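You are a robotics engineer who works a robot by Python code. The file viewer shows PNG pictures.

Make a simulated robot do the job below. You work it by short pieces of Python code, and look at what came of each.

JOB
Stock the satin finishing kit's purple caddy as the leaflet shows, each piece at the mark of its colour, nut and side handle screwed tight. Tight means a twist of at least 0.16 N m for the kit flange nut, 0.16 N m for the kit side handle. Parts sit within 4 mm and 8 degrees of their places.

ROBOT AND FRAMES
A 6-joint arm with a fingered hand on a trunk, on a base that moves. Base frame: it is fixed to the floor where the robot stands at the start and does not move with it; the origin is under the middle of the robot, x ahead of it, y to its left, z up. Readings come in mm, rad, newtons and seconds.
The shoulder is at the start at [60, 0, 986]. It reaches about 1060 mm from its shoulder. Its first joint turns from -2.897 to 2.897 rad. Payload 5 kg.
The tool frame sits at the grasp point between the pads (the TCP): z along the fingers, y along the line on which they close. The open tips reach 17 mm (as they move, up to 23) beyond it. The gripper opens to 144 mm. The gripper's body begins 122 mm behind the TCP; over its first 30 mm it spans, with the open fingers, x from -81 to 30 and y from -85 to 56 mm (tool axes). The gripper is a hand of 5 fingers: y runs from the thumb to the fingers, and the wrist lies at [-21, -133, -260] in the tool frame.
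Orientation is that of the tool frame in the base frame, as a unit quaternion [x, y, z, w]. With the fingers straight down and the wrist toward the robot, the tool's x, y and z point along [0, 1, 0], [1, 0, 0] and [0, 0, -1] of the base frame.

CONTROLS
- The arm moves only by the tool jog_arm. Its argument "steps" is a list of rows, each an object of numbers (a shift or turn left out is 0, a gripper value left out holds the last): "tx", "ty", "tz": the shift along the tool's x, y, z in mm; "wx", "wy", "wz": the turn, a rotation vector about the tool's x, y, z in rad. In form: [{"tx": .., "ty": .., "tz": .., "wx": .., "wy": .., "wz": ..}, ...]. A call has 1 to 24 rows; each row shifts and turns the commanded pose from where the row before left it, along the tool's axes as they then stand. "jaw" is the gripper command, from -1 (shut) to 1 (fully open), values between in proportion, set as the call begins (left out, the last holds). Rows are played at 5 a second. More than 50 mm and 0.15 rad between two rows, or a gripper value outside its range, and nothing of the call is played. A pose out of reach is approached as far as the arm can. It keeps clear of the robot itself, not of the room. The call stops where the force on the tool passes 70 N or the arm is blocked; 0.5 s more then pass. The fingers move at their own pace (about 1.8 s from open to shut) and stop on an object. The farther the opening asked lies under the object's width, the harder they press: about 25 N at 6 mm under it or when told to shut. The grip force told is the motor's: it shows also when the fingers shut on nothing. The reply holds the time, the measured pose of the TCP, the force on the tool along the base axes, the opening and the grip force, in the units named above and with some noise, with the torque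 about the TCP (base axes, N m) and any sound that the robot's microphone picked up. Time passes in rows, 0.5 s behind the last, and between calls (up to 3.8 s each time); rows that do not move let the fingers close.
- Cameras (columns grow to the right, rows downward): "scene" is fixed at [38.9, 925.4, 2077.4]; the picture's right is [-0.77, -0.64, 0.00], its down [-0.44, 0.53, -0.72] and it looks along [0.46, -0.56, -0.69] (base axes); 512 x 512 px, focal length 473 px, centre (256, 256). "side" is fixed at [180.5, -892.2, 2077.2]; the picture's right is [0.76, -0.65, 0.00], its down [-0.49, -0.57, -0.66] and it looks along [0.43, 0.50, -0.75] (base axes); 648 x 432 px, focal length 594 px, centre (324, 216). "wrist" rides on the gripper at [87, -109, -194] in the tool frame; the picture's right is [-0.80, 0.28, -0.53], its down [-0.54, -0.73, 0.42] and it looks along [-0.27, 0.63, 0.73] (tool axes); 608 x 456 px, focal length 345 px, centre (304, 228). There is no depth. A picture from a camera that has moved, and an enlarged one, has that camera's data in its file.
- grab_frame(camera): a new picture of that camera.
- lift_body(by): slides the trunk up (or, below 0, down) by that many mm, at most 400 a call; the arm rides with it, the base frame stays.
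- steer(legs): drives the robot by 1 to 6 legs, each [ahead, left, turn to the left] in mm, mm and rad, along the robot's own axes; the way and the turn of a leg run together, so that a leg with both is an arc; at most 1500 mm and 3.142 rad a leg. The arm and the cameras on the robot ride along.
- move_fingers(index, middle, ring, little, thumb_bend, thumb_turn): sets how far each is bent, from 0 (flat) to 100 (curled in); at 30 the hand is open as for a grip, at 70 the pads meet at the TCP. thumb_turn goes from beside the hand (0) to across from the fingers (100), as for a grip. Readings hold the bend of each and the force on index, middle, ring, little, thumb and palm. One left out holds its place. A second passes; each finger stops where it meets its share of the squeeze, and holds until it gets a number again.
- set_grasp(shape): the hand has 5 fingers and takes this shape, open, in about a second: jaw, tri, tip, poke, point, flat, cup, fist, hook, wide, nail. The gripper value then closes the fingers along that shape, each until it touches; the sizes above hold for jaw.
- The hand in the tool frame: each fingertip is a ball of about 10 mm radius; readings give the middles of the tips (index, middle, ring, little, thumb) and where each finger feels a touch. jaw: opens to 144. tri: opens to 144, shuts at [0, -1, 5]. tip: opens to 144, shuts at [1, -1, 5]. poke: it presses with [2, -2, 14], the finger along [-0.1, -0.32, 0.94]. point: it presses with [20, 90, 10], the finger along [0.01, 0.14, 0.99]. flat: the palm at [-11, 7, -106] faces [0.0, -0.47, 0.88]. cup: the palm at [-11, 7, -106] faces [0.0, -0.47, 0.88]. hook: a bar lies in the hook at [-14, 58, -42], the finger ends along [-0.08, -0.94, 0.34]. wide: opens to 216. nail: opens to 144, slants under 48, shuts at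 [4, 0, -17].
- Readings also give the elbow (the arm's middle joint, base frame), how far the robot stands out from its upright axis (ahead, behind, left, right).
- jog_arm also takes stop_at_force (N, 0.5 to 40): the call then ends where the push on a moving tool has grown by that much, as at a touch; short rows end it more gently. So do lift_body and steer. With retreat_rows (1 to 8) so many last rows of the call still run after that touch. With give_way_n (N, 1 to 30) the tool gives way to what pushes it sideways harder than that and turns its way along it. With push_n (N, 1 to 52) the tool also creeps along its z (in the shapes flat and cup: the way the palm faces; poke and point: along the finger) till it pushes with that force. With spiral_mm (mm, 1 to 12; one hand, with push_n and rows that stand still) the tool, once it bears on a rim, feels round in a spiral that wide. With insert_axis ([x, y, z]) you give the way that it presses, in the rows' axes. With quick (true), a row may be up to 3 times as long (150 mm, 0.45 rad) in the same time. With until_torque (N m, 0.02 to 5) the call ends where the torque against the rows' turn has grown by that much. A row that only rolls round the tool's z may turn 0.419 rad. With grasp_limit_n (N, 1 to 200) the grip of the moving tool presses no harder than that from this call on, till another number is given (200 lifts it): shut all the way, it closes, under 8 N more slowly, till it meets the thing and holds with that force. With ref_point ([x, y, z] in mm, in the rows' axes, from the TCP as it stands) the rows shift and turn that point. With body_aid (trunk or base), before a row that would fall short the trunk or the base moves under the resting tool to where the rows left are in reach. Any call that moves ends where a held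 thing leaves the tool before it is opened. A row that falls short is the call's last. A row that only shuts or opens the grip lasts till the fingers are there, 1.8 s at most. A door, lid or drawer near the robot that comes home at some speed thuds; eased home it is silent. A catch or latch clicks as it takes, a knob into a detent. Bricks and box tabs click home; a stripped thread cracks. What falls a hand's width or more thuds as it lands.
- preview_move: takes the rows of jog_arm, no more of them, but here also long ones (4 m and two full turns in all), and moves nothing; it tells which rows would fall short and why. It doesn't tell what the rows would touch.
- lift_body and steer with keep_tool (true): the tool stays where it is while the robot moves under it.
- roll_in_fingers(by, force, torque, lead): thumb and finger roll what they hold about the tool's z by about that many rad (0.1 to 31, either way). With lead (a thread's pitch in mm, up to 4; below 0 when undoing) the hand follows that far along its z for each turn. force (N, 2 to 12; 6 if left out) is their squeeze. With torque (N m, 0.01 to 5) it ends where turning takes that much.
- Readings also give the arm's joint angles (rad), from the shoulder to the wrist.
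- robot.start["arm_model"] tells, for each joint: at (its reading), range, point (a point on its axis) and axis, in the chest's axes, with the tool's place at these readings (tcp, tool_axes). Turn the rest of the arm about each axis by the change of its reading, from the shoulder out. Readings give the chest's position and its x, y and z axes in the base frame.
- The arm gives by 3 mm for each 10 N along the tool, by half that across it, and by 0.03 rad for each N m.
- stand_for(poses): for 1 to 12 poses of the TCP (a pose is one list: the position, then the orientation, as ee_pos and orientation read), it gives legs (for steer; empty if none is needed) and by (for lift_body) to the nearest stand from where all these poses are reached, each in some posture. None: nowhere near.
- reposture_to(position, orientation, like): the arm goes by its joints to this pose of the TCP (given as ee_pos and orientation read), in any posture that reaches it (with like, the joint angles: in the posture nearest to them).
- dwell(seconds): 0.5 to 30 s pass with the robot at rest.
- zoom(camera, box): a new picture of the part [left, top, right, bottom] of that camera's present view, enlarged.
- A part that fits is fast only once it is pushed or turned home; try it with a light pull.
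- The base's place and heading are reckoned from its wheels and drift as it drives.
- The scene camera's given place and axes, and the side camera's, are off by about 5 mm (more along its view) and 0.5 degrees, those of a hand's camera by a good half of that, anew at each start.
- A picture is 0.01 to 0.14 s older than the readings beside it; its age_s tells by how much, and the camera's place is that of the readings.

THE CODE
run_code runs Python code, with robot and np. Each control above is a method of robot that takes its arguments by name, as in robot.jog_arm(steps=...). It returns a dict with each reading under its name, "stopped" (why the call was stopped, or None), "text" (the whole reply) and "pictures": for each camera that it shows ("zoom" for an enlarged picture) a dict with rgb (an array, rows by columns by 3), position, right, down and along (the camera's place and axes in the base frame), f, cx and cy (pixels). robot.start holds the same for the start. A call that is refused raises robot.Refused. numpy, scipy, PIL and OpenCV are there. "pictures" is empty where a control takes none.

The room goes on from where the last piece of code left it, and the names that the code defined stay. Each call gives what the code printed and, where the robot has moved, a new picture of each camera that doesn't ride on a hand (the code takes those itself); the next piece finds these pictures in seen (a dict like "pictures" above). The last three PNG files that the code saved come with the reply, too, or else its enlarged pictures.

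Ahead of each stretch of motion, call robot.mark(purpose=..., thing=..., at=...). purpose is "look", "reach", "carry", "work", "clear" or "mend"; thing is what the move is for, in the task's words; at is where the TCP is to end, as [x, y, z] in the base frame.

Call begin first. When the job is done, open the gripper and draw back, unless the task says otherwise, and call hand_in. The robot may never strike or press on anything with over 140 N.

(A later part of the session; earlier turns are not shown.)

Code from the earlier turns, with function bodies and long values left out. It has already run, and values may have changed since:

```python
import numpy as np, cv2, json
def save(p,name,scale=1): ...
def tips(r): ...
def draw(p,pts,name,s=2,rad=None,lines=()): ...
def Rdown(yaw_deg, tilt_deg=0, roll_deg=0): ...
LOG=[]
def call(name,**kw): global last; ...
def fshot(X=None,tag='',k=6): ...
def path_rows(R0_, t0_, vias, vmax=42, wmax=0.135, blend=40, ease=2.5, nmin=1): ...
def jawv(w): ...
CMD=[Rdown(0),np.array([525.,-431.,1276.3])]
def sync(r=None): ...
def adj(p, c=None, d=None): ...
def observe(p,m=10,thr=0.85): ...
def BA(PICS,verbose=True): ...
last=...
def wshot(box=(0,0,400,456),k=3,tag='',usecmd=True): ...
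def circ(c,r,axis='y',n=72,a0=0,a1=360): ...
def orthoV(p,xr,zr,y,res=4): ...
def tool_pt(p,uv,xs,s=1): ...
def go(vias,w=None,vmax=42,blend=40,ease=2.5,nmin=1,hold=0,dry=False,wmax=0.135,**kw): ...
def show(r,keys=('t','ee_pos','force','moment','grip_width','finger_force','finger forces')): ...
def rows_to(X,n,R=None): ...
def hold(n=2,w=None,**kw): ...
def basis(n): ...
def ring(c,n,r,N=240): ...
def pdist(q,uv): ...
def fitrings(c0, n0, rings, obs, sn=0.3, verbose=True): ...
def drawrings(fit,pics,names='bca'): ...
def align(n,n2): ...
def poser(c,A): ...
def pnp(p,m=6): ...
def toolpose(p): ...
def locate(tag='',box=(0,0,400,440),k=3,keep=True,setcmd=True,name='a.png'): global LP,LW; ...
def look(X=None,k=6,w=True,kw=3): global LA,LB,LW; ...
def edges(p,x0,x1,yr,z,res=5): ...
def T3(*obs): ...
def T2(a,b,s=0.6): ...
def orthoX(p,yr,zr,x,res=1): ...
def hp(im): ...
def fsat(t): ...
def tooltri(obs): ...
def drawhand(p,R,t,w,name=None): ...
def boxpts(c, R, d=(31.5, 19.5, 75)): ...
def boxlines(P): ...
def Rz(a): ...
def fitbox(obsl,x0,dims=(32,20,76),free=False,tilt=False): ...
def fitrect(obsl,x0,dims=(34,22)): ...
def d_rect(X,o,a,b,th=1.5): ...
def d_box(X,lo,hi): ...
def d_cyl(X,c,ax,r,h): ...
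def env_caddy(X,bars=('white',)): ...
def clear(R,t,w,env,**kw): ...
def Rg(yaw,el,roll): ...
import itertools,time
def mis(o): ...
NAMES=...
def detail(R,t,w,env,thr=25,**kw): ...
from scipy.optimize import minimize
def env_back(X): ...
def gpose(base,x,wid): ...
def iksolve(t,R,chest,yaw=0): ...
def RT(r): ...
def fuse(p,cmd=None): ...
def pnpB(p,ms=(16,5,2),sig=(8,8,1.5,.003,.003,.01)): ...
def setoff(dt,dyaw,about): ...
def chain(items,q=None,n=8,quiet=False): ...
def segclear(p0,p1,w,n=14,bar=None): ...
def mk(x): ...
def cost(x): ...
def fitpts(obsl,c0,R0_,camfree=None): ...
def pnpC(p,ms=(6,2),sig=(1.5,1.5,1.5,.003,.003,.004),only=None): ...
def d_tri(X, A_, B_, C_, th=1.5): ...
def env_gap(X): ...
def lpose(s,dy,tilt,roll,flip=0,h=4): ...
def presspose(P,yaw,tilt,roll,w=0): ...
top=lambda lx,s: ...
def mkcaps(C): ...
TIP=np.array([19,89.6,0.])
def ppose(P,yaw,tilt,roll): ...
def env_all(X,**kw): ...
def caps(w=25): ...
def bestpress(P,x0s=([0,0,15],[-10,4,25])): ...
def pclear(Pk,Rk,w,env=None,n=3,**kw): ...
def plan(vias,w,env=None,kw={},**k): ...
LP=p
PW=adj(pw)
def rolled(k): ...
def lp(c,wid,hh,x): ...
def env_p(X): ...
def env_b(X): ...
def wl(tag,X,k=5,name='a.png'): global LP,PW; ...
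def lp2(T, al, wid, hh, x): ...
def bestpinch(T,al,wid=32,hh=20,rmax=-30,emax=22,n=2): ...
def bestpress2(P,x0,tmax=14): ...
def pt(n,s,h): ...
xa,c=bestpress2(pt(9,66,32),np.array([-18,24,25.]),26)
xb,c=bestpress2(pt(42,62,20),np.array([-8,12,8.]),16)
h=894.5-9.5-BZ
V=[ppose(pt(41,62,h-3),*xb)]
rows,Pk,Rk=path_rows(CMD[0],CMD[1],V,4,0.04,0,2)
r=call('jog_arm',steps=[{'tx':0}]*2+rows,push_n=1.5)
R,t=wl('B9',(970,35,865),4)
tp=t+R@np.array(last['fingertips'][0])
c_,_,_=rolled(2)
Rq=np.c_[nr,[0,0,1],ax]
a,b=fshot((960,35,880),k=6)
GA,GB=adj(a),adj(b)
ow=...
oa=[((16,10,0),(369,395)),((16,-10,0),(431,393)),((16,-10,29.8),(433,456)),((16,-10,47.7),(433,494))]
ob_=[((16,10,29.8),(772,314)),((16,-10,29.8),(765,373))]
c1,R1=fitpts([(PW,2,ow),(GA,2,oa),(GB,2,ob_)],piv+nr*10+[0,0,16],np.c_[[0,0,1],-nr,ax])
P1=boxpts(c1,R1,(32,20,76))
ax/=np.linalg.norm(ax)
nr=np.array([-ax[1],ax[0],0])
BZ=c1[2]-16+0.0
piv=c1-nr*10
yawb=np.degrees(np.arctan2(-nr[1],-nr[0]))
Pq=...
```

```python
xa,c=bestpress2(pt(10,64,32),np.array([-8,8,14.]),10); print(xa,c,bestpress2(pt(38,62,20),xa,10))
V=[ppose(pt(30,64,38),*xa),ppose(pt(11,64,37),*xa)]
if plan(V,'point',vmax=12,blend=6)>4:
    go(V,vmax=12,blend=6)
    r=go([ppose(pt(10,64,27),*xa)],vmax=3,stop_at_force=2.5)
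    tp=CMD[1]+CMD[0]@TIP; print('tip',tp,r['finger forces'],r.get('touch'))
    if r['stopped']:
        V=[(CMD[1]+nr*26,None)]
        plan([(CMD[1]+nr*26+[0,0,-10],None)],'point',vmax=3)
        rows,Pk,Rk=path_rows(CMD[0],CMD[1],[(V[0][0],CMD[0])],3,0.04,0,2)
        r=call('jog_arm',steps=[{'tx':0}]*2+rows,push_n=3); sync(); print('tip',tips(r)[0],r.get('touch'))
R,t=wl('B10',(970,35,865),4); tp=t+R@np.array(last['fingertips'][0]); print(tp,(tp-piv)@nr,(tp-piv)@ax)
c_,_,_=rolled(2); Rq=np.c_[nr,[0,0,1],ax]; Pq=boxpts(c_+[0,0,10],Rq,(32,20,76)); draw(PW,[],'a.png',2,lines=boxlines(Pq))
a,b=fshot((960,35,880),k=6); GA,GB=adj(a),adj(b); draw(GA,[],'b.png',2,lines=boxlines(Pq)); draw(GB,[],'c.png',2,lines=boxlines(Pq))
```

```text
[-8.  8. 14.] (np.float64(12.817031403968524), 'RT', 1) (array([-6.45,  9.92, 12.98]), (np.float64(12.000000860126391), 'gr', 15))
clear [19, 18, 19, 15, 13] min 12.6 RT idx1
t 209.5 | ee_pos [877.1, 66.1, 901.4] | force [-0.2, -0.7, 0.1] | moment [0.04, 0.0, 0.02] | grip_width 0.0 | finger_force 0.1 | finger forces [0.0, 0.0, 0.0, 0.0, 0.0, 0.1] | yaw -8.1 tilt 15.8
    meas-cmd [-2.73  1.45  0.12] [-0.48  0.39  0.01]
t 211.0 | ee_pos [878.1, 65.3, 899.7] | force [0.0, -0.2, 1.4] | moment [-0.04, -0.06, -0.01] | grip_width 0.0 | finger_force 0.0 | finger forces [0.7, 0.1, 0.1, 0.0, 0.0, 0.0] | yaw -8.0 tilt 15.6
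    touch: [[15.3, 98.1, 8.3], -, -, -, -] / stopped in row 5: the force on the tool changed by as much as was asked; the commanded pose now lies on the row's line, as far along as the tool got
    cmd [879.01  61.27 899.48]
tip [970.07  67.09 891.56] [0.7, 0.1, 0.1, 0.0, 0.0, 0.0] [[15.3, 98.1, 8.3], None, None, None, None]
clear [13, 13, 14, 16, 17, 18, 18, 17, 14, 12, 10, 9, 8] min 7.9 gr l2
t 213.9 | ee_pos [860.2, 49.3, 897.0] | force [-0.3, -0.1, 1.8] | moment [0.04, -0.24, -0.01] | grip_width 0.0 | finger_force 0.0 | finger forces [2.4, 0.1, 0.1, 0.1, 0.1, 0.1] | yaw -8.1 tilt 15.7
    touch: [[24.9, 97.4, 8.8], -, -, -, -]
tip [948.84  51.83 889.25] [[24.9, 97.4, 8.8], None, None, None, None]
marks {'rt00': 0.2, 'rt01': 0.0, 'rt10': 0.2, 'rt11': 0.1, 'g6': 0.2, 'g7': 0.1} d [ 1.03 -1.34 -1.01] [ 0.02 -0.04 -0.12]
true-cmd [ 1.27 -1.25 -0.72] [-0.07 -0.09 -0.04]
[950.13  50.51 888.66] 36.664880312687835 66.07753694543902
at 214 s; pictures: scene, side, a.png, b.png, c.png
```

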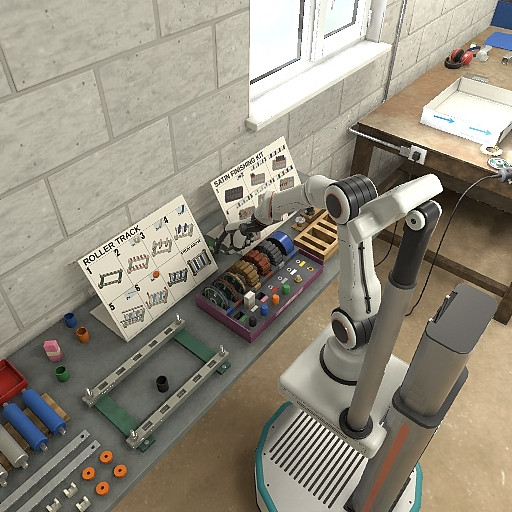

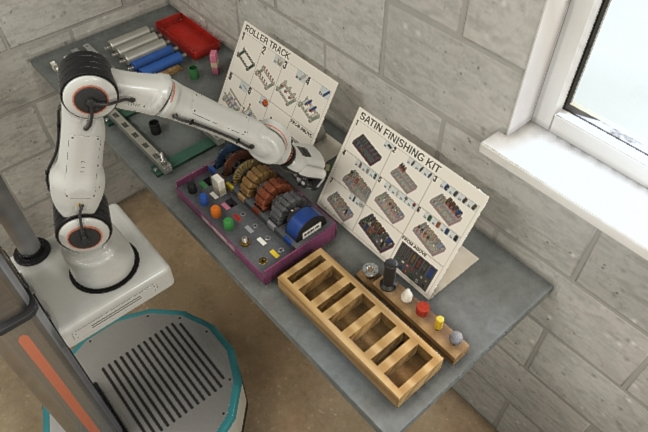

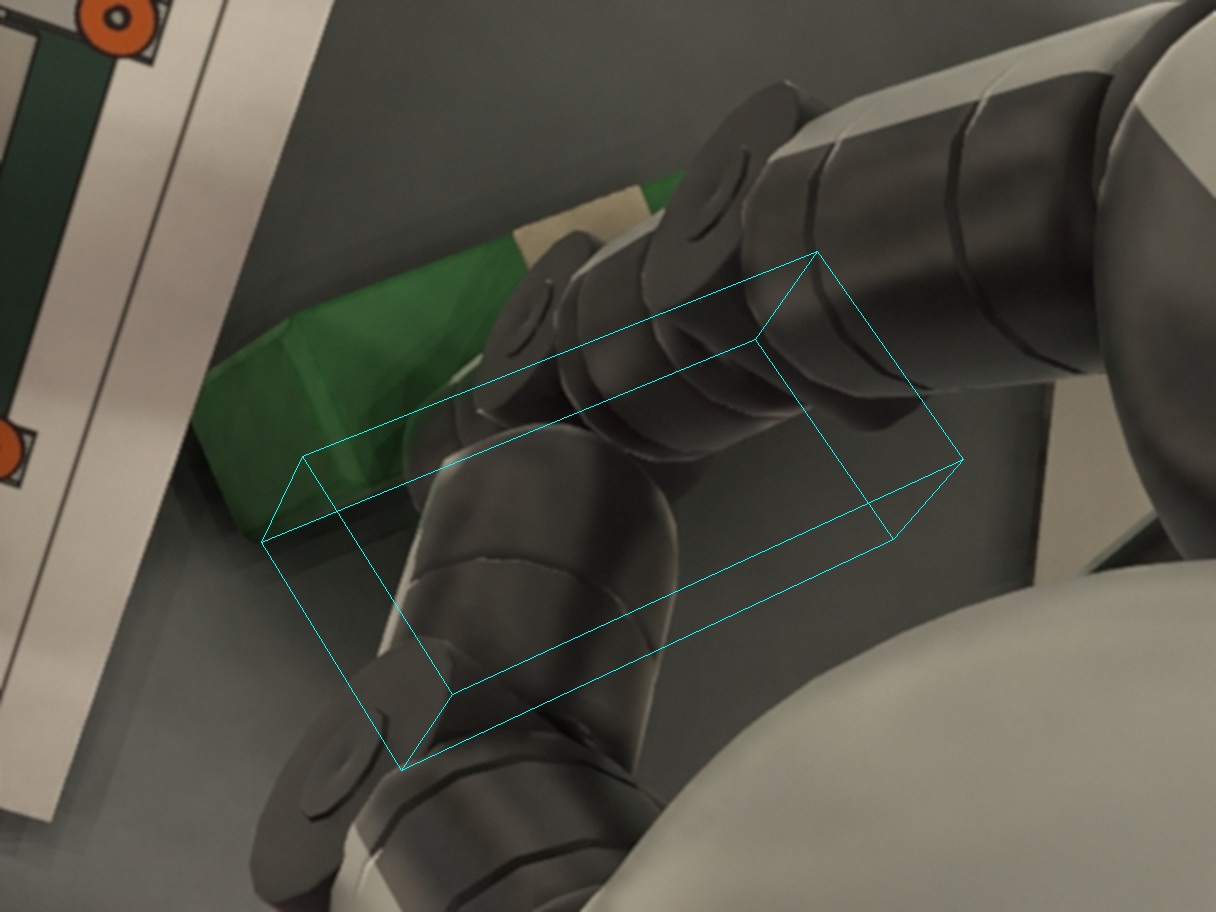

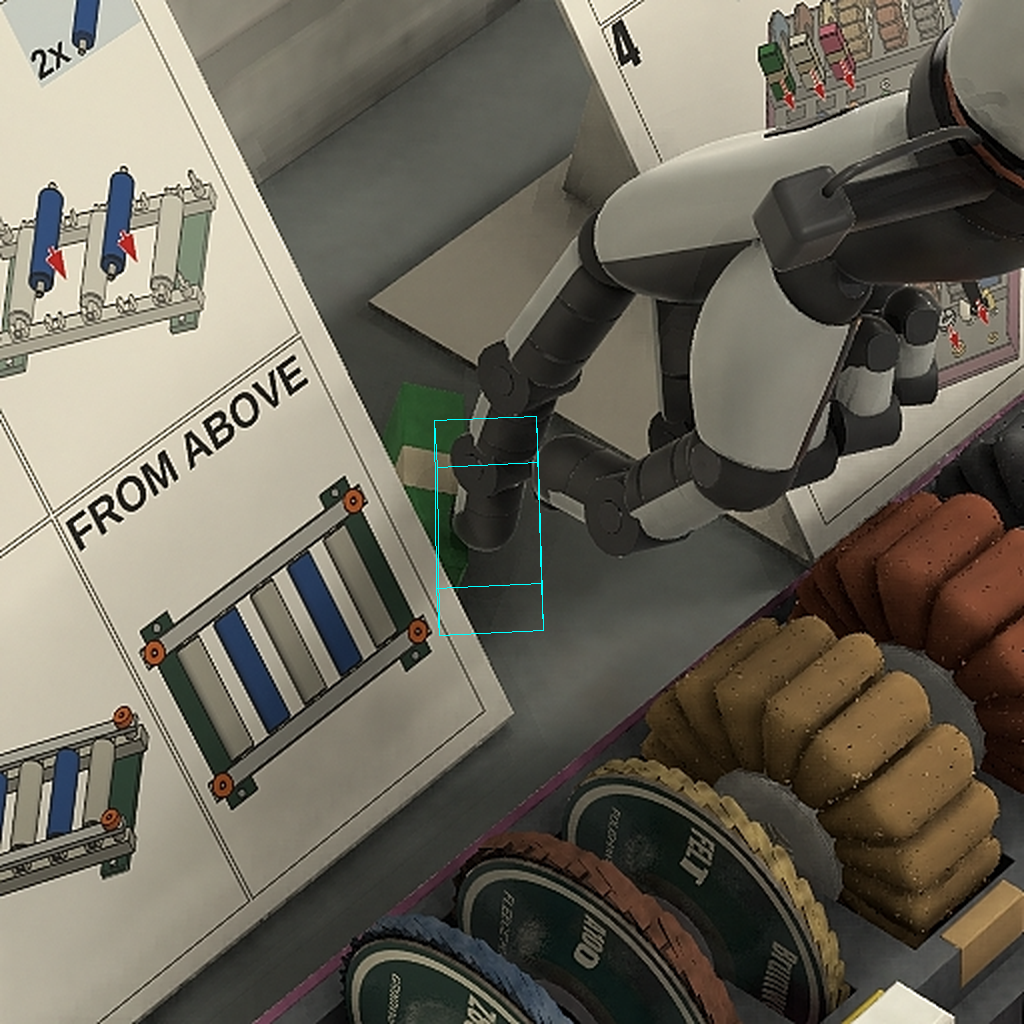

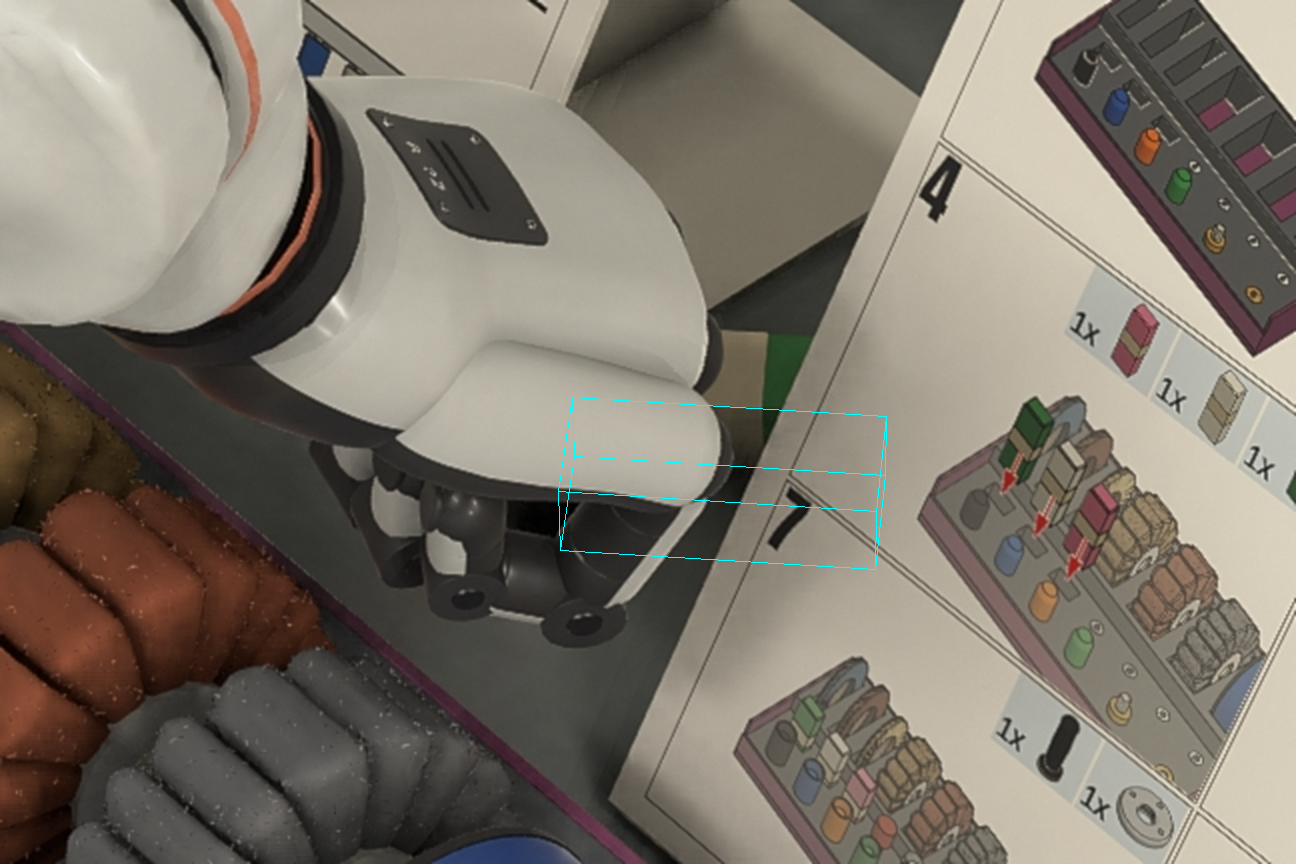

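```python
CMD[0],CMD[1]=toolpose(LP)
ow=[((16,10,29.8),(640,185)),((16,10,47.7),(513,232)),((16,10,76),(295,316)),((16,-10,76),(375,487)),((-16,-10,76),(255,541))]
oa=[((16,10,0),(402,383)),((16,-10,0),(463,394)),((16,10,29.8),(403,446)),((16,10,47.7),(403,485))]
ob_=[((16,10,29.8),(769,334))]
c2,R2=fitpts([(PW,2,ow),(GA,2,oa),(GB,2,ob_)],c1,R1)
print('tilt',np.degrees(np.arccos(R2[2,0]))); R,t=toolpose(LP); tc=t+R@np.array(last['touch'][0]); print('touch local',R2.T@(tc-c2),(tc-piv)@nr,tc[2]-BZ)
draw(PW,[tc],'a.png',2,lines=boxlines(boxpts(c2,R2,(32,20,76))))
```

```text
[1012.3   18.3  865.2] [[-0.248, -0.237, 0.939], [0.666, 0.663, 0.343], [-0.704, 0.71, -0.007]] res [-0.3 -0.1 -0.1 -0.   0.5 -0.3 -0.1 -0.   0.6 -0.3 -0.  -0.3  0.1  0.4  0.   0.3  0.2  0.5 -0.4 -0. ]
tilt 20.061324156382028
touch local [18.35 -4.34 64.51] 25.552563156171125 33.60468856092223
at 214 s; pictures: a.png
```

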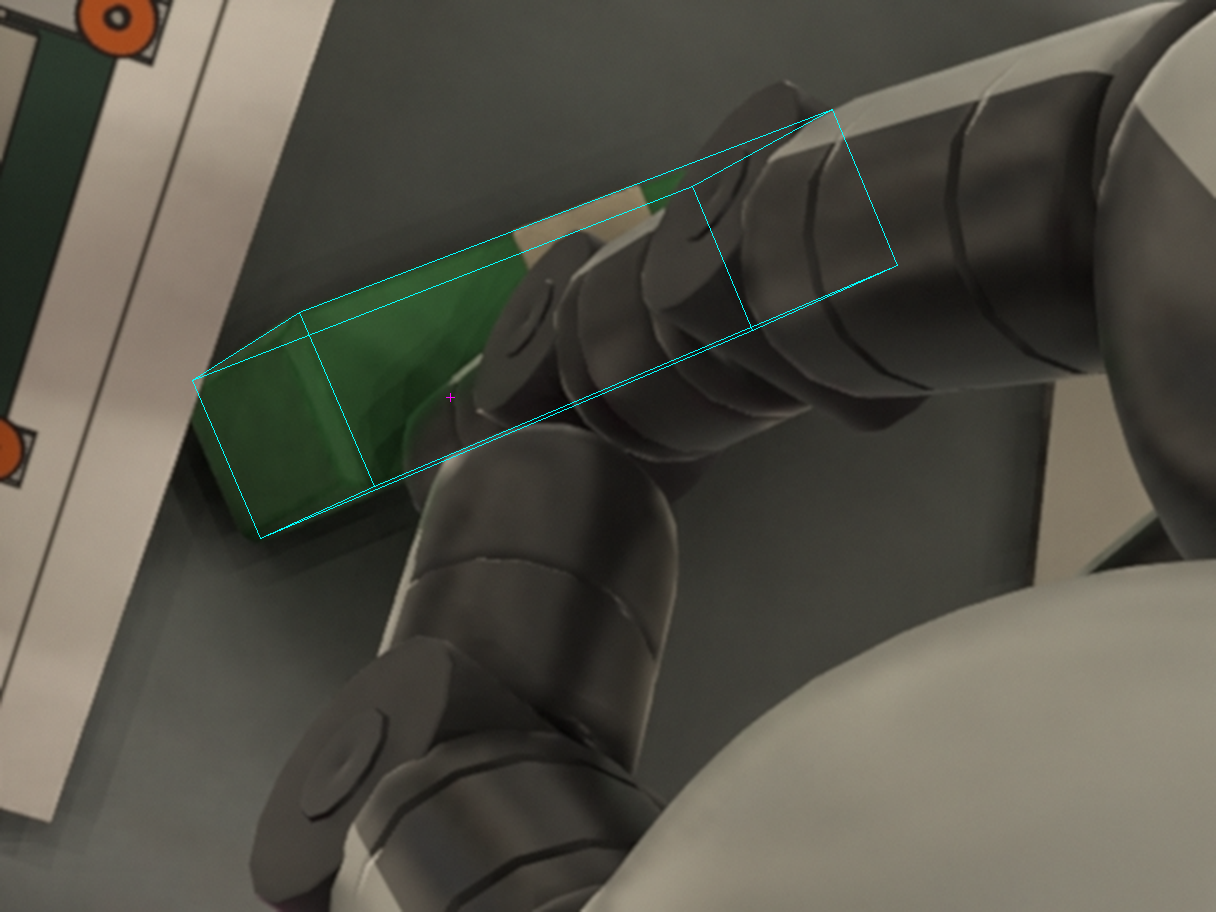

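```python
t0_=CMD[1].copy()
rows,Pk,Rk=path_rows(CMD[0],CMD[1],[(t0_+nr*7+[0,0,-1.8],CMD[0]),(t0_+nr*14.5+[0,0,-5.5],CMD[0])],2.5,0.04,2,1.5); pclear(Pk,Rk,'point')
r=call('jog_arm',steps=rows,push_n=3); d_=RT(r)[1]-RT(LOG[-2][2])[1]; CMD[1]=t0_+d_; print('moved',d_,r.get('touch'))
xb,c=bestpress2(pt(54,64,23),np.array([-6,14,8.]),18); print(xb,c)
V=[ppose(pt(55,65,46),*xb)]
if plan(V,'point',vmax=10)>4: go(V,vmax=10)
R,t=wl('B11',(970,35,865),4); tp=t+R@np.array(last['fingertips'][0]); print(tp,(tp-piv)@nr,(tp-piv)@ax)
c_,_,_=rolled(2); Rq=np.c_[nr,[0,0,1],ax]; Pq=boxpts(c_+[0,0,10],Rq,(32,20,76)); draw(PW,[],'a.png',2,lines=boxlines(Pq))
a,b=fshot((960,35,880),k=6); GA,GB=adj(a),adj(b); draw(GA,[],'b.png',2,lines=boxlines(Pq)); draw(GB,[],'c.png',2,lines=boxlines(Pq))
```

```text
clear [10, 10, 8, 6, 5, 3, 1, 0, -1] min -1.2 gr l2
t 216.0 | ee_pos [849.9, 38.3, 888.3] | force [-0.1, 0.1, -0.1] | moment [0.03, 0.01, 0.03] | grip_width 136.3 | finger_force 0.1 | finger forces [0.1, 0.0, 0.1, 0.1, 0.0, 0.0] | yaw -8.1 tilt 15.7
moved [-10.31 -10.99  -8.7 ] None
[-6. 14.  8.] (np.float64(12.962818232899622), 'gr', 15)
clear [-2, -1, 4, 10, 17, 22, 24] min -2.4 gr l2
marks {'rt00': 0.1, 'rt01': 0.0, 'rt10': 0.2, 'rt11': 0.1, 'g6': 0.2, 'g7': 0.1} d [ 0.31 -1.16 -1.03] [ 0.06 -0.   -0.12]
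true-cmd [ 0.1   0.96 -0.01] [-0.02  0.41  0.04]
[940.26  40.72 879.1 ] 50.56831882676363 65.9656916893929
at 216 s; pictures: scene, side, a.png, b.png, c.png
```

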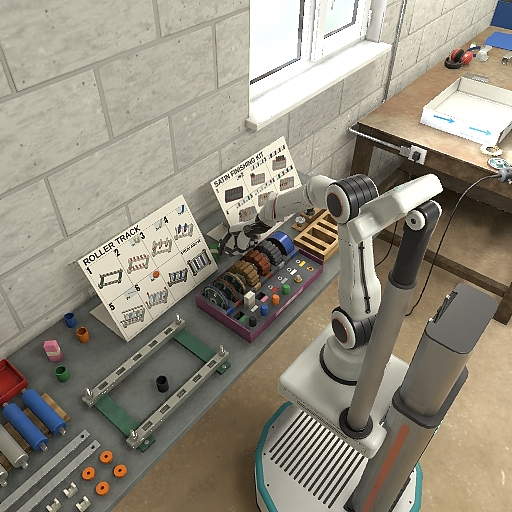

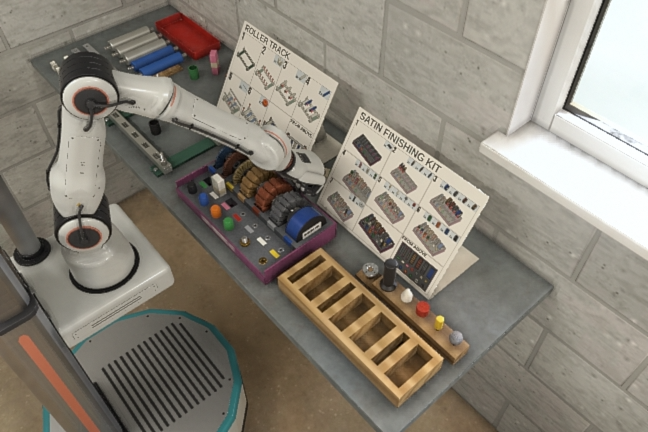

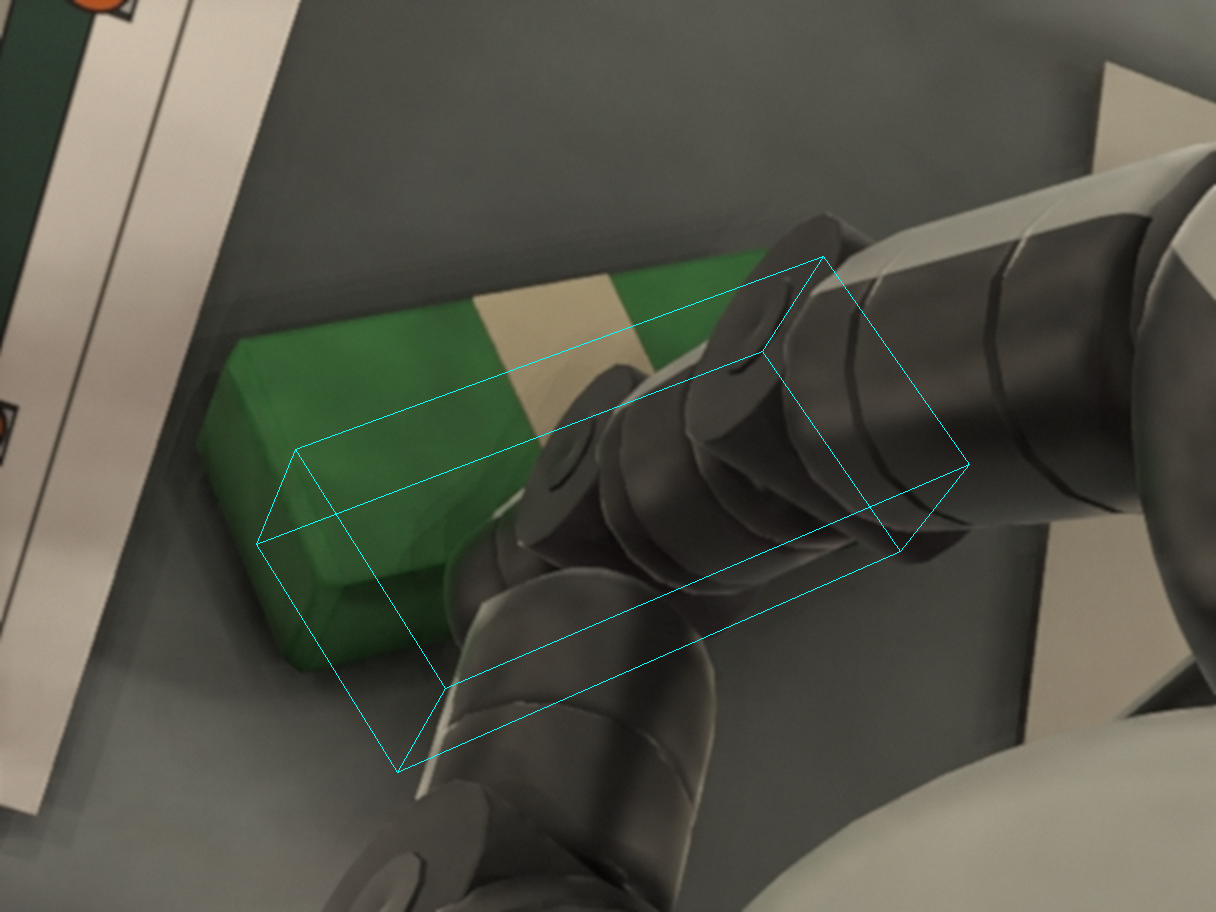

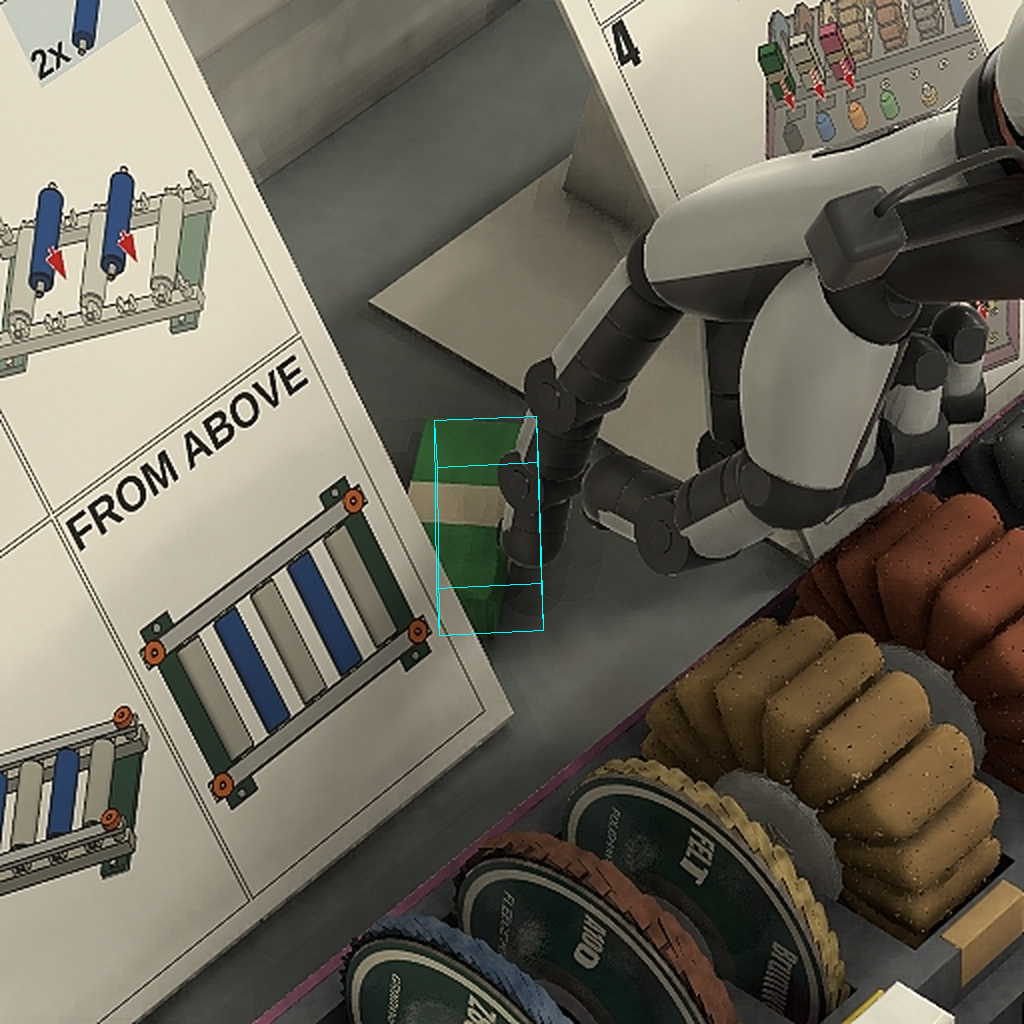

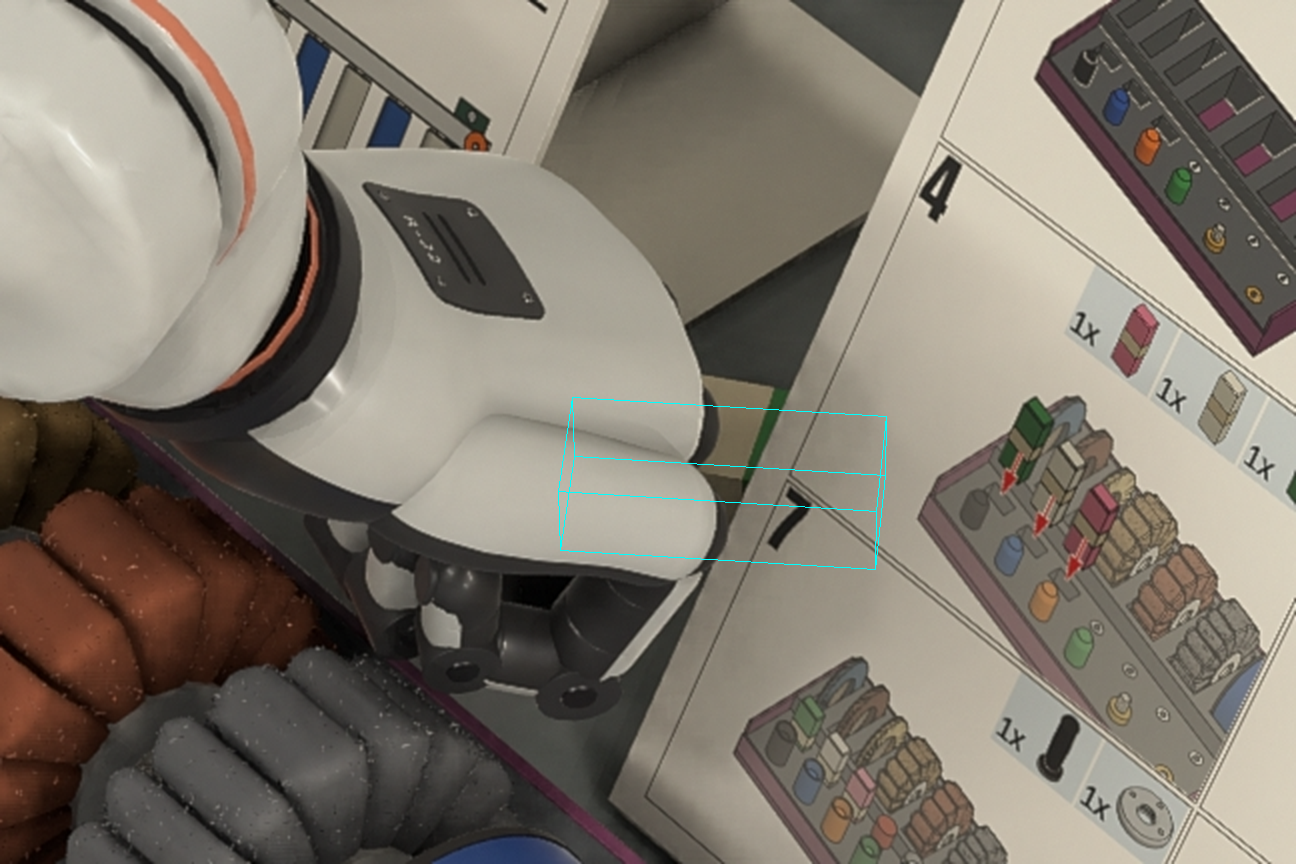

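```python
CMD[0],CMD[1]=toolpose(LP)
# local: x far(+16), y down(+10), z along
ow=[((16,-10,29.8),(608,274)),((16,-10,47.7),(473,297)),((16,-10,76),(242,340)),((-16,-10,76),(332,587)),((-16,10,76),(305,672))]
oa=[((16,-10,0),(429,422)),((16,-10,29.8),(411,483))]
ob_=[((16,-10,29.8),(775,387)),((-16,-10,29.8),(744,479))]
c2,R2=fitpts([(PW,2,ow),(GA,2,oa),(GB,2,ob_)],rolled(2)[0]+[0,0,10],np.c_[-nr,[0,0,-1],ax]); print(boxpts(c2,R2,(32,20,76)).round(1))
ax=R2[:,2].copy(); ax[2]=0; ax/=np.linalg.norm(ax); nr=np.array([-ax[1],ax[0],0]); al=np.degrees(np.arctan2(ax[1],ax[0])); BZ=847.5
T2_=c2+ax*76; print(al,T2_)
def bestpinch(T,al,wid=32,hh=20,x0=(12,0,0,-20),rmax=60,emax=68,n=2,dymax=12,w=10):
    bb=None
    for k in range(n):
        def f(x):
            t_,R_=lp2(T,al,wid,hh,x); return -clear(R_,t_,wid+w,env_p)[0]+2*(max(x[3]-rmax,0)+max(x[0]-emax,0)+max(8-x[0],0)+max(abs(x[1])-dymax,0)+max(abs(x[2])-(6 if hh==20 else 18),0))
        x0=np.array(x0,float); s=minimize(f,x0,method='Nelder-Mead',options=dict(initial_simplex=x0+np.random.randn(5,4)*5,maxfev=200))
        if bb is None or s.fun<bb.fun: bb=s
    t_,R_=lp2(T,al,wid,hh,bb.x); c=clear(R_,t_,wid+w,env_p); return bb.x.round(1),round(float(c[0]),1),c[1],NAMES[c[2]]
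for k,off in((2,0),(3,26),(4,52),(5,78)):
    wid,hh=((32,20),(20,32))[k%2]; T=T2_+nr*off; print('Q',k,T.round())
    for x0 in((12,0,-5,-10),(35,0,-5,-20),(62,0,0,-25)): print('    ',bestpinch(T,al,wid,hh,x0))
```

```text
[998.    6.2 856.6] [[0.828, 0.56, 0.001], [0.013, -0.018, -1.0], [-0.56, 0.828, -0.023]] res [-0.1  0.2 -0.3  0.2  0.  -0.2  1.  -0.5 -0.3 -0.2 -0.7 -1.2 -0.2  0.3 -0.1  0.8 -1.   0.5]
[[ 984.6   -2.5  866.6]
 [1011.1   15.4  866.6]
 [1011.3   15.   846.6]
 [ 984.8   -2.9  846.6]
 [ 942.    60.4  864.8]
 [ 968.5   78.3  864.9]
 [ 968.8   78.   844.9]
 [ 942.3   60.   844.8]]
124.06238009275445 [955.39  69.19 856.57]
Q 2 [955.  69. 857.]
     (array([ 23.7,  -0.7,  -6. , -14.9]), -11.7, 'RT', 'idx2')
     (array([ 37.3,  -2. ,  -6. , -21.3]), -11.7, 'RT', 'idx2')
     (array([ 65.8, -12. ,   4. , -15.5]), 1.7, 'SF', 'palmL')
Q 3 [934.  55. 857.]
     (array([ 24.1, -12. , -17.6, -13.9]), 4.1, 'SF', 'l2')
     (array([ 33.2,   0.8, -13.9, -18.1]), 3.0, 'RT', 'idx2')
     (array([ 54.6,  12. ,  -8. , -30. ]), 3.8, 'RT', 'idx2')
Q 4 [912.  40. 857.]
     (array([ 10. , -12. ,  -3.7,  -9.8]), 3.7, 'SF', 'l1')
     (array([ 32.9,  -6.3,  -5.8, -26.2]), 3.5, 'SF', 'l1')
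     (array([ 33.7,  12. ,   0.3, -19.7]), 3.8, 'SF', 'l2')
Q 5 [891.  26. 857.]
     (array([ 20.4,  11.5,  16. , -16.9]), 10.7, 'SF', 'l2')
     (array([ 25.1,   2.9,  15. , -23.4]), 9.4, 'SF', 'th0')
     (array([ 37.2,  -7.1,  18. , -28.2]), 1.6, 'RT', 'idx2')
at 216 s; pictures: none, as the robot has not moved
```

```python
t0=time.time()
for wid,hh in((32,20),(20,32)):
  print('wid',wid)
  for al_ in(95,110,125,140):
    print(' al',al_)
    for x_ in(885,900,915,930):
        row=[]
        for y_ in(20,35,50,65):
            xx,c,k_,n_=bestpinch((x_,y_),al_,wid,hh,x0=(18,0,0,-18),rmax=-12,emax=28,n=1); row.append('%d:%4.1f %s/%s'%(y_,c,k_,n_))
        print('   x',x_,row)
print(time.time()-t0)
```

```text
wid 32
 al 95
   x 885 ['20:-16.4 back/th1', '35:-16.4 back/th1', '50:-14.4 back/th1', '65:-16.4 back/th1']
   x 900 ['20:-3.4 back/th1', '35:-4.0 back/th1', '50:-1.4 back/th1', '65:-1.6 RT/idx2']
   x 915 ['20:-10.5 SF/l1', '35: 3.6 SF/l1', '50: 2.6 back/th1', '65: 3.4 SF/l0']
   x 930 ['20:-1.1 SF/l1', '35: 2.3 SF/l1', '50: 3.2 SF/l1', '65:-12.2 RT/idx2']
 al 110
   x 885 ['20:-13.3 SF/l0', '35:-9.7 back/th1', '50:-9.6 back/th1', '65:-8.4 back/th1']
   x 900 ['20:-1.6 back/th1', '35:-0.1 back/th1', '50: 2.9 back/th1', '65:-2.3 back/th1']
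   x 915 ['20: 4.0 SF/th0', '35: 3.8 RT/idx2', '50: 4.0 SF/l1', '65:-12.2 RT/idx2']
   x 930 ['20:-2.0 RT/idx2', '35: 1.7 RT/idx2', '50: 2.1 RT/idx2', '65:-12.3 RT/idx2']
 al 125
   x 885 ['20:-3.3 back/th1', '35: 1.5 SF/l2', '50: 1.3 back/th1', '65:-7.9 back/th1']
   x 900 ['20: 4.1 back/th1', '35: 5.6 RT/idx1', '50: 3.6 RT/idx2', '65:-10.9 RT/idx1']
   x 915 ['20: 5.3 RT/idx2', '35: 3.5 RT/idx2', '50:-4.8 RT/idx1', '65:-11.7 RT/idx2']
   x 930 ['20: 3.1 RT/idx2', '35: 1.6 RT/idx2', '50:-1.2 RT/idx2', '65:-11.8 RT/idx2']
 al 140
   x 885 ['20: 1.8 SF/th0', '35: 9.3 back/th1', '50: 3.2 RT/idx1', '65:-0.7 back/th1']
   x 900 ['20: 2.5 SF/th0', '35: 7.5 SF/th0', '50:-6.3 RT/idx1', '65:-10.5 RT/idx1']
   x 915 ['20: 4.6 SF/l2', '35: 2.7 SF/l2', '50:-10.6 RT/idx1', '65:-10.7 RT/idx1']
   x 930 ['20: 2.9 SF/l2', '35: 2.2 SF/palmL', '50:-11.4 RT/idx2', '65:-13.1 RT/m0']
wid 20
 al 95
   x 885 ['20:-5.9 SF/l0', '35:-5.1 back/th1', '50:-2.3 back/th0', '65:-2.2 back/th0']
   x 900 ['20: 0.6 SF/l0', '35: 2.9 back/th1', '50: 4.9 SF/l1', '65: 4.9 back/th1']
   x 915 ['20: 7.1 RT/idx2', '35: 7.3 RT/idx2', '50: 6.5 RT/idx2', '65: 5.2 back/th1']
   x 930 ['20: 5.9 SF/l0', '35: 6.4 re/th2', '50: 3.0 SF/l0', '65: 5.9 RT/idx2']
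 al 110
   x 885 ['20: 0.2 back/th1', '35: 4.1 back/th1', '50:-3.1 back/th0', '65:-0.9 back/th1']
   x 900 ['20: 3.6 SF/l1', '35: 9.0 RT/idx2', '50: 7.3 SF/l1', '65:-2.9 back/th1']
   x 915 ['20: 9.9 RT/idx2', '35: 8.4 RT/idx1', '50: 6.5 SF/l1', '65: 6.0 back/th1']
   x 930 ['20: 7.4 re/th2', '35: 6.4 re/th2', '50: 5.7 RT/idx2', '65: 5.3 RT/idx2']
 al 125
   x 885 ['20: 7.5 back/th1', '35: 3.7 back/th1', '50: 8.8 RT/idx1', '65: 4.5 back/th1']
   x 900 ['20:11.5 SF/th0', '35:11.9 back/th1', '50: 6.4 RT/idx1', '65:-2.7 re/th2']
   x 915 ['20: 8.7 SF/l1', '35: 7.6 re/th2', '50: 5.5 RT/idx1', '65:-10.9 RT/idx1']
   x 930 ['20: 7.9 SF/l2', '35: 5.4 SF/l2', '50:-8.7 RT/idx2', '65:-12.1 RT/idx2']
 al 140
   x 885 ['20: 8.0 back/th1', '35:15.4 SF/th0', '50:10.6 RT/idx1', '65: 6.1 RT/idx0']
   x 900 ['20:11.8 back/th1', '35:14.8 SF/l2', '50: 8.2 RT/idx1', '65:-2.1 RT/idx0']
   x 915 ['20:10.9 re/th2', '35: 9.8 RT/idx1', '50: 6.3 SF/l2', '65:-9.3 RT/idx1']
   x 930 ['20: 6.5 SF/th0', '35: 4.9 RT/idx2', '50:-10.8 RT/idx1', '65:-10.9 RT/idx1']
91.38447737693787
at 216 s; pictures: none, as the robot has not moved
```

```python
def bp3(P,starts):
    bb=None
    for x0 in starts:
        def f(x): t_,R_=ppose(P,*x); return -min(clear(R_,t_,'point',env_p)[0],12)+0.0002*((x-np.array(starts[0]))**2).sum()
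        s=minimize(f,x0,method='Nelder-Mead',options=dict(initial_simplex=np.array(x0)+np.random.randn(4,3)*6,maxfev=300))
        if bb is None or s.fun<bb.fun: bb=s
    t_,R_=ppose(P,*bb.x); c=clear(R_,t_,'point',env_p); return bb.x.round(1),round(float(c[0]),1),c[1],NAMES[c[2]]
def cpt(n,s,z): q=c2+nr*n+ax*s; q[2]=z-9.5; return q
st=([-20,20,28],[-30,35,35],[-35,45,50],[-25,10,25],[-45,30,30])
for s_ in(42,48,56):
    for z in(864,868): print(s_,z,cpt(-28.5,s_,z).round(),bp3(cpt(-28.5,s_,z),st))
for n_ in(-10,10,30): print(n_,cpt(n_,48,863).round(),bp3(cpt(n_,48,863),st[:3]))
```

```text
42 864 [998.  57. 854.] (array([-61.8,  51.2,  45. ]), 6.6, 'RT', 'th1')
42 868 [998.  57. 858.] (array([-57.7,  48.9,  44.4]), 5.6, 'SF', 'idx2')
48 864 [995.  62. 854.] (array([-62.8,  55.7,  43.2]), 6.2, 'RT', 'th1')
48 868 [995.  62. 858.] (array([-47.9,  47.3,  50.2]), 4.1, 'RT', 'th0')
56 864 [990.  69. 854.] (array([-38. ,  45.1,  53.7]), 1.8, 'SF', 'palmI')
56 868 [990.  69. 858.] (array([-36.1,  42.9,  54.5]), 2.5, 'SF', 'palmI')
-10 [979.  52. 854.] (array([-21.6,  11.9,  16.8]), 7.8, 'RT', 'th0')
10 [963.  40. 854.] (array([-20.,  17.,   7.]), 12.0, 'SF', 'r0')
30 [946.  29. 854.] (array([-14.3,  19.8,   9.1]), 12.0, 'gr', 'l2')
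at 216 s; pictures: none, as the robot has not moved
```

```python
NAIL=np.array([24.5,97.5,8.7])
def npose(n,s,h,x):
    R_=Rdown(*x); q=c2+nr*n+ax*s; q[2]=BZ+h; return q-R_@NAIL,R_
def f(x): return -min(min(clear(*npose(n,38,h,x)[::-1],'point',env_p)[0] for n,h in((11,20),(33,11),(43,10))),12)+0.002*((x-[-10,16,5])**2).sum()
s=minimize(f,[-10,16,5],method='Nelder-Mead'); xn=s.x; print(xn,s.fun)
V=[(CMD[1]+[0,0,7],None),npose(10.5,38,25,xn)]
plan(V,'point',vmax=10,blend=6)
if -s.fun>5:
    go(V,vmax=10,blend=6,wmax=0.06)
    r=go([npose(10.5,38,14,xn)],vmax=3,stop_at_force=2.5)
    if r['stopped']:
        R,t=wl('B12',(970,35,865),4); CMD[0],CMD[1]=R,t; nl=t+R@NAIL; n0=(nl-c2)@nr; print('nail',n0,(nl-c2)@ax,nl[2]-BZ,r.get('touch'))
        t0_=CMD[1].copy(); D=28.5-n0
        rows,Pk,Rk=path_rows(CMD[0],CMD[1],[(t0_+nr*D*0.5,CMD[0]),(t0_+nr*D+[0,0,-2.5],CMD[0])],3,0.04,2,1.5)
        if pclear(Pk,Rk,'point')>4:
            r=call('jog_arm',steps=[{'tx':0}]*2+rows,push_n=2.5); print(r.get('touch')); sync()
R,t=wl('B13',(960,30,865),4); nl=t+R@NAIL; print('nail',(nl-c2)@nr,(nl-c2)@ax,nl[2]-BZ)
a,b=fshot((960,35,880),k=6); GA,GB=adj(a),adj(b); save(a,'b.png',2); save(b,'c.png',2)
```

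```text
[-16.77  18.15  -1.26] -11.820606041587352
clear [-2, -1, 5, 17, 18, 15, 14] min -2.0 gr l2
t 218.1 | ee_pos [874.1, 40.6, 912.3] | force [-0.5, 0.7, -1.1] | moment [-0.02, -0.06, 0.0] | grip_width 136.3 | finger_force 0.1 | finger forces [0.1, 0.0, 0.1, 0.1, 0.0, 0.0] | yaw -16.5 tilt 18.1
    meas-cmd [-1.88  2.62  0.65] [ 0.15 -0.18  0.2 ]
t 219.5 | ee_pos [873.0, 39.4, 906.9] | force [-0.1, 0.0, 0.8] | moment [0.01, -0.09, -0.01] | grip_width 136.3 | finger_force 0.0 | finger forces [0.6, 0.0, 0.0, 0.0, 0.0, 0.0] | yaw -16.5 tilt 18.1
    touch: [[15.4, 98.1, 7.8], -, -, -, -] / stopped in row 5: the force on the tool changed by as much as was asked; the commanded pose now lies on the row's line, as far along as the tool got
    cmd [875.01  34.47 906.9 ]
marks {'rt00': 0.1, 'rt01': 0.0, 'rt10': 0.1, 'rt11': 0.1, 'g6': 0.1, 'g7': 0.1} d [ 1.77 -0.59 -0.83] [-0.04 -0.1  -0.04]
true-cmd [0.14 1.75 0.19] [ 0.17 -0.37  0.16]
nail 8.978579123349087 39.54211516259052 21.040121279704067 [[15.4, 98.1, 7.8], None, None, None, None]
clear [13, 13, 15, 16, 17, 19, 20, 21, 22] min 12.8 SF r0
t 222.0 | ee_pos [857.6, 30.8, 901.4] | force [-0.3, 0.8, 0.0] | moment [-0.02, 0.02, -0.03] | grip_width 0.0 | finger_force 0.1 | finger forces [0.0, 0.0, 0.0, 0.0, 0.0, 0.0] | yaw -16.6 tilt 18.0
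None
marks {'rt00': 0.1, 'rt01': 0.1, 'rt10': 0.2, 'g6': 0.1, 'g7': 0.1} d [ 0.5  -1.58 -0.35] [-0.03 -0.02 -0.09]
true-cmd [ 1.12 -1.86 -0.5 ] [-0.04 -0.03 -0.02]
nail 29.53485926486911 40.300002103451064 14.74258503830265
at 222 s; pictures: scene, side, a.png, b.png, c.png
```

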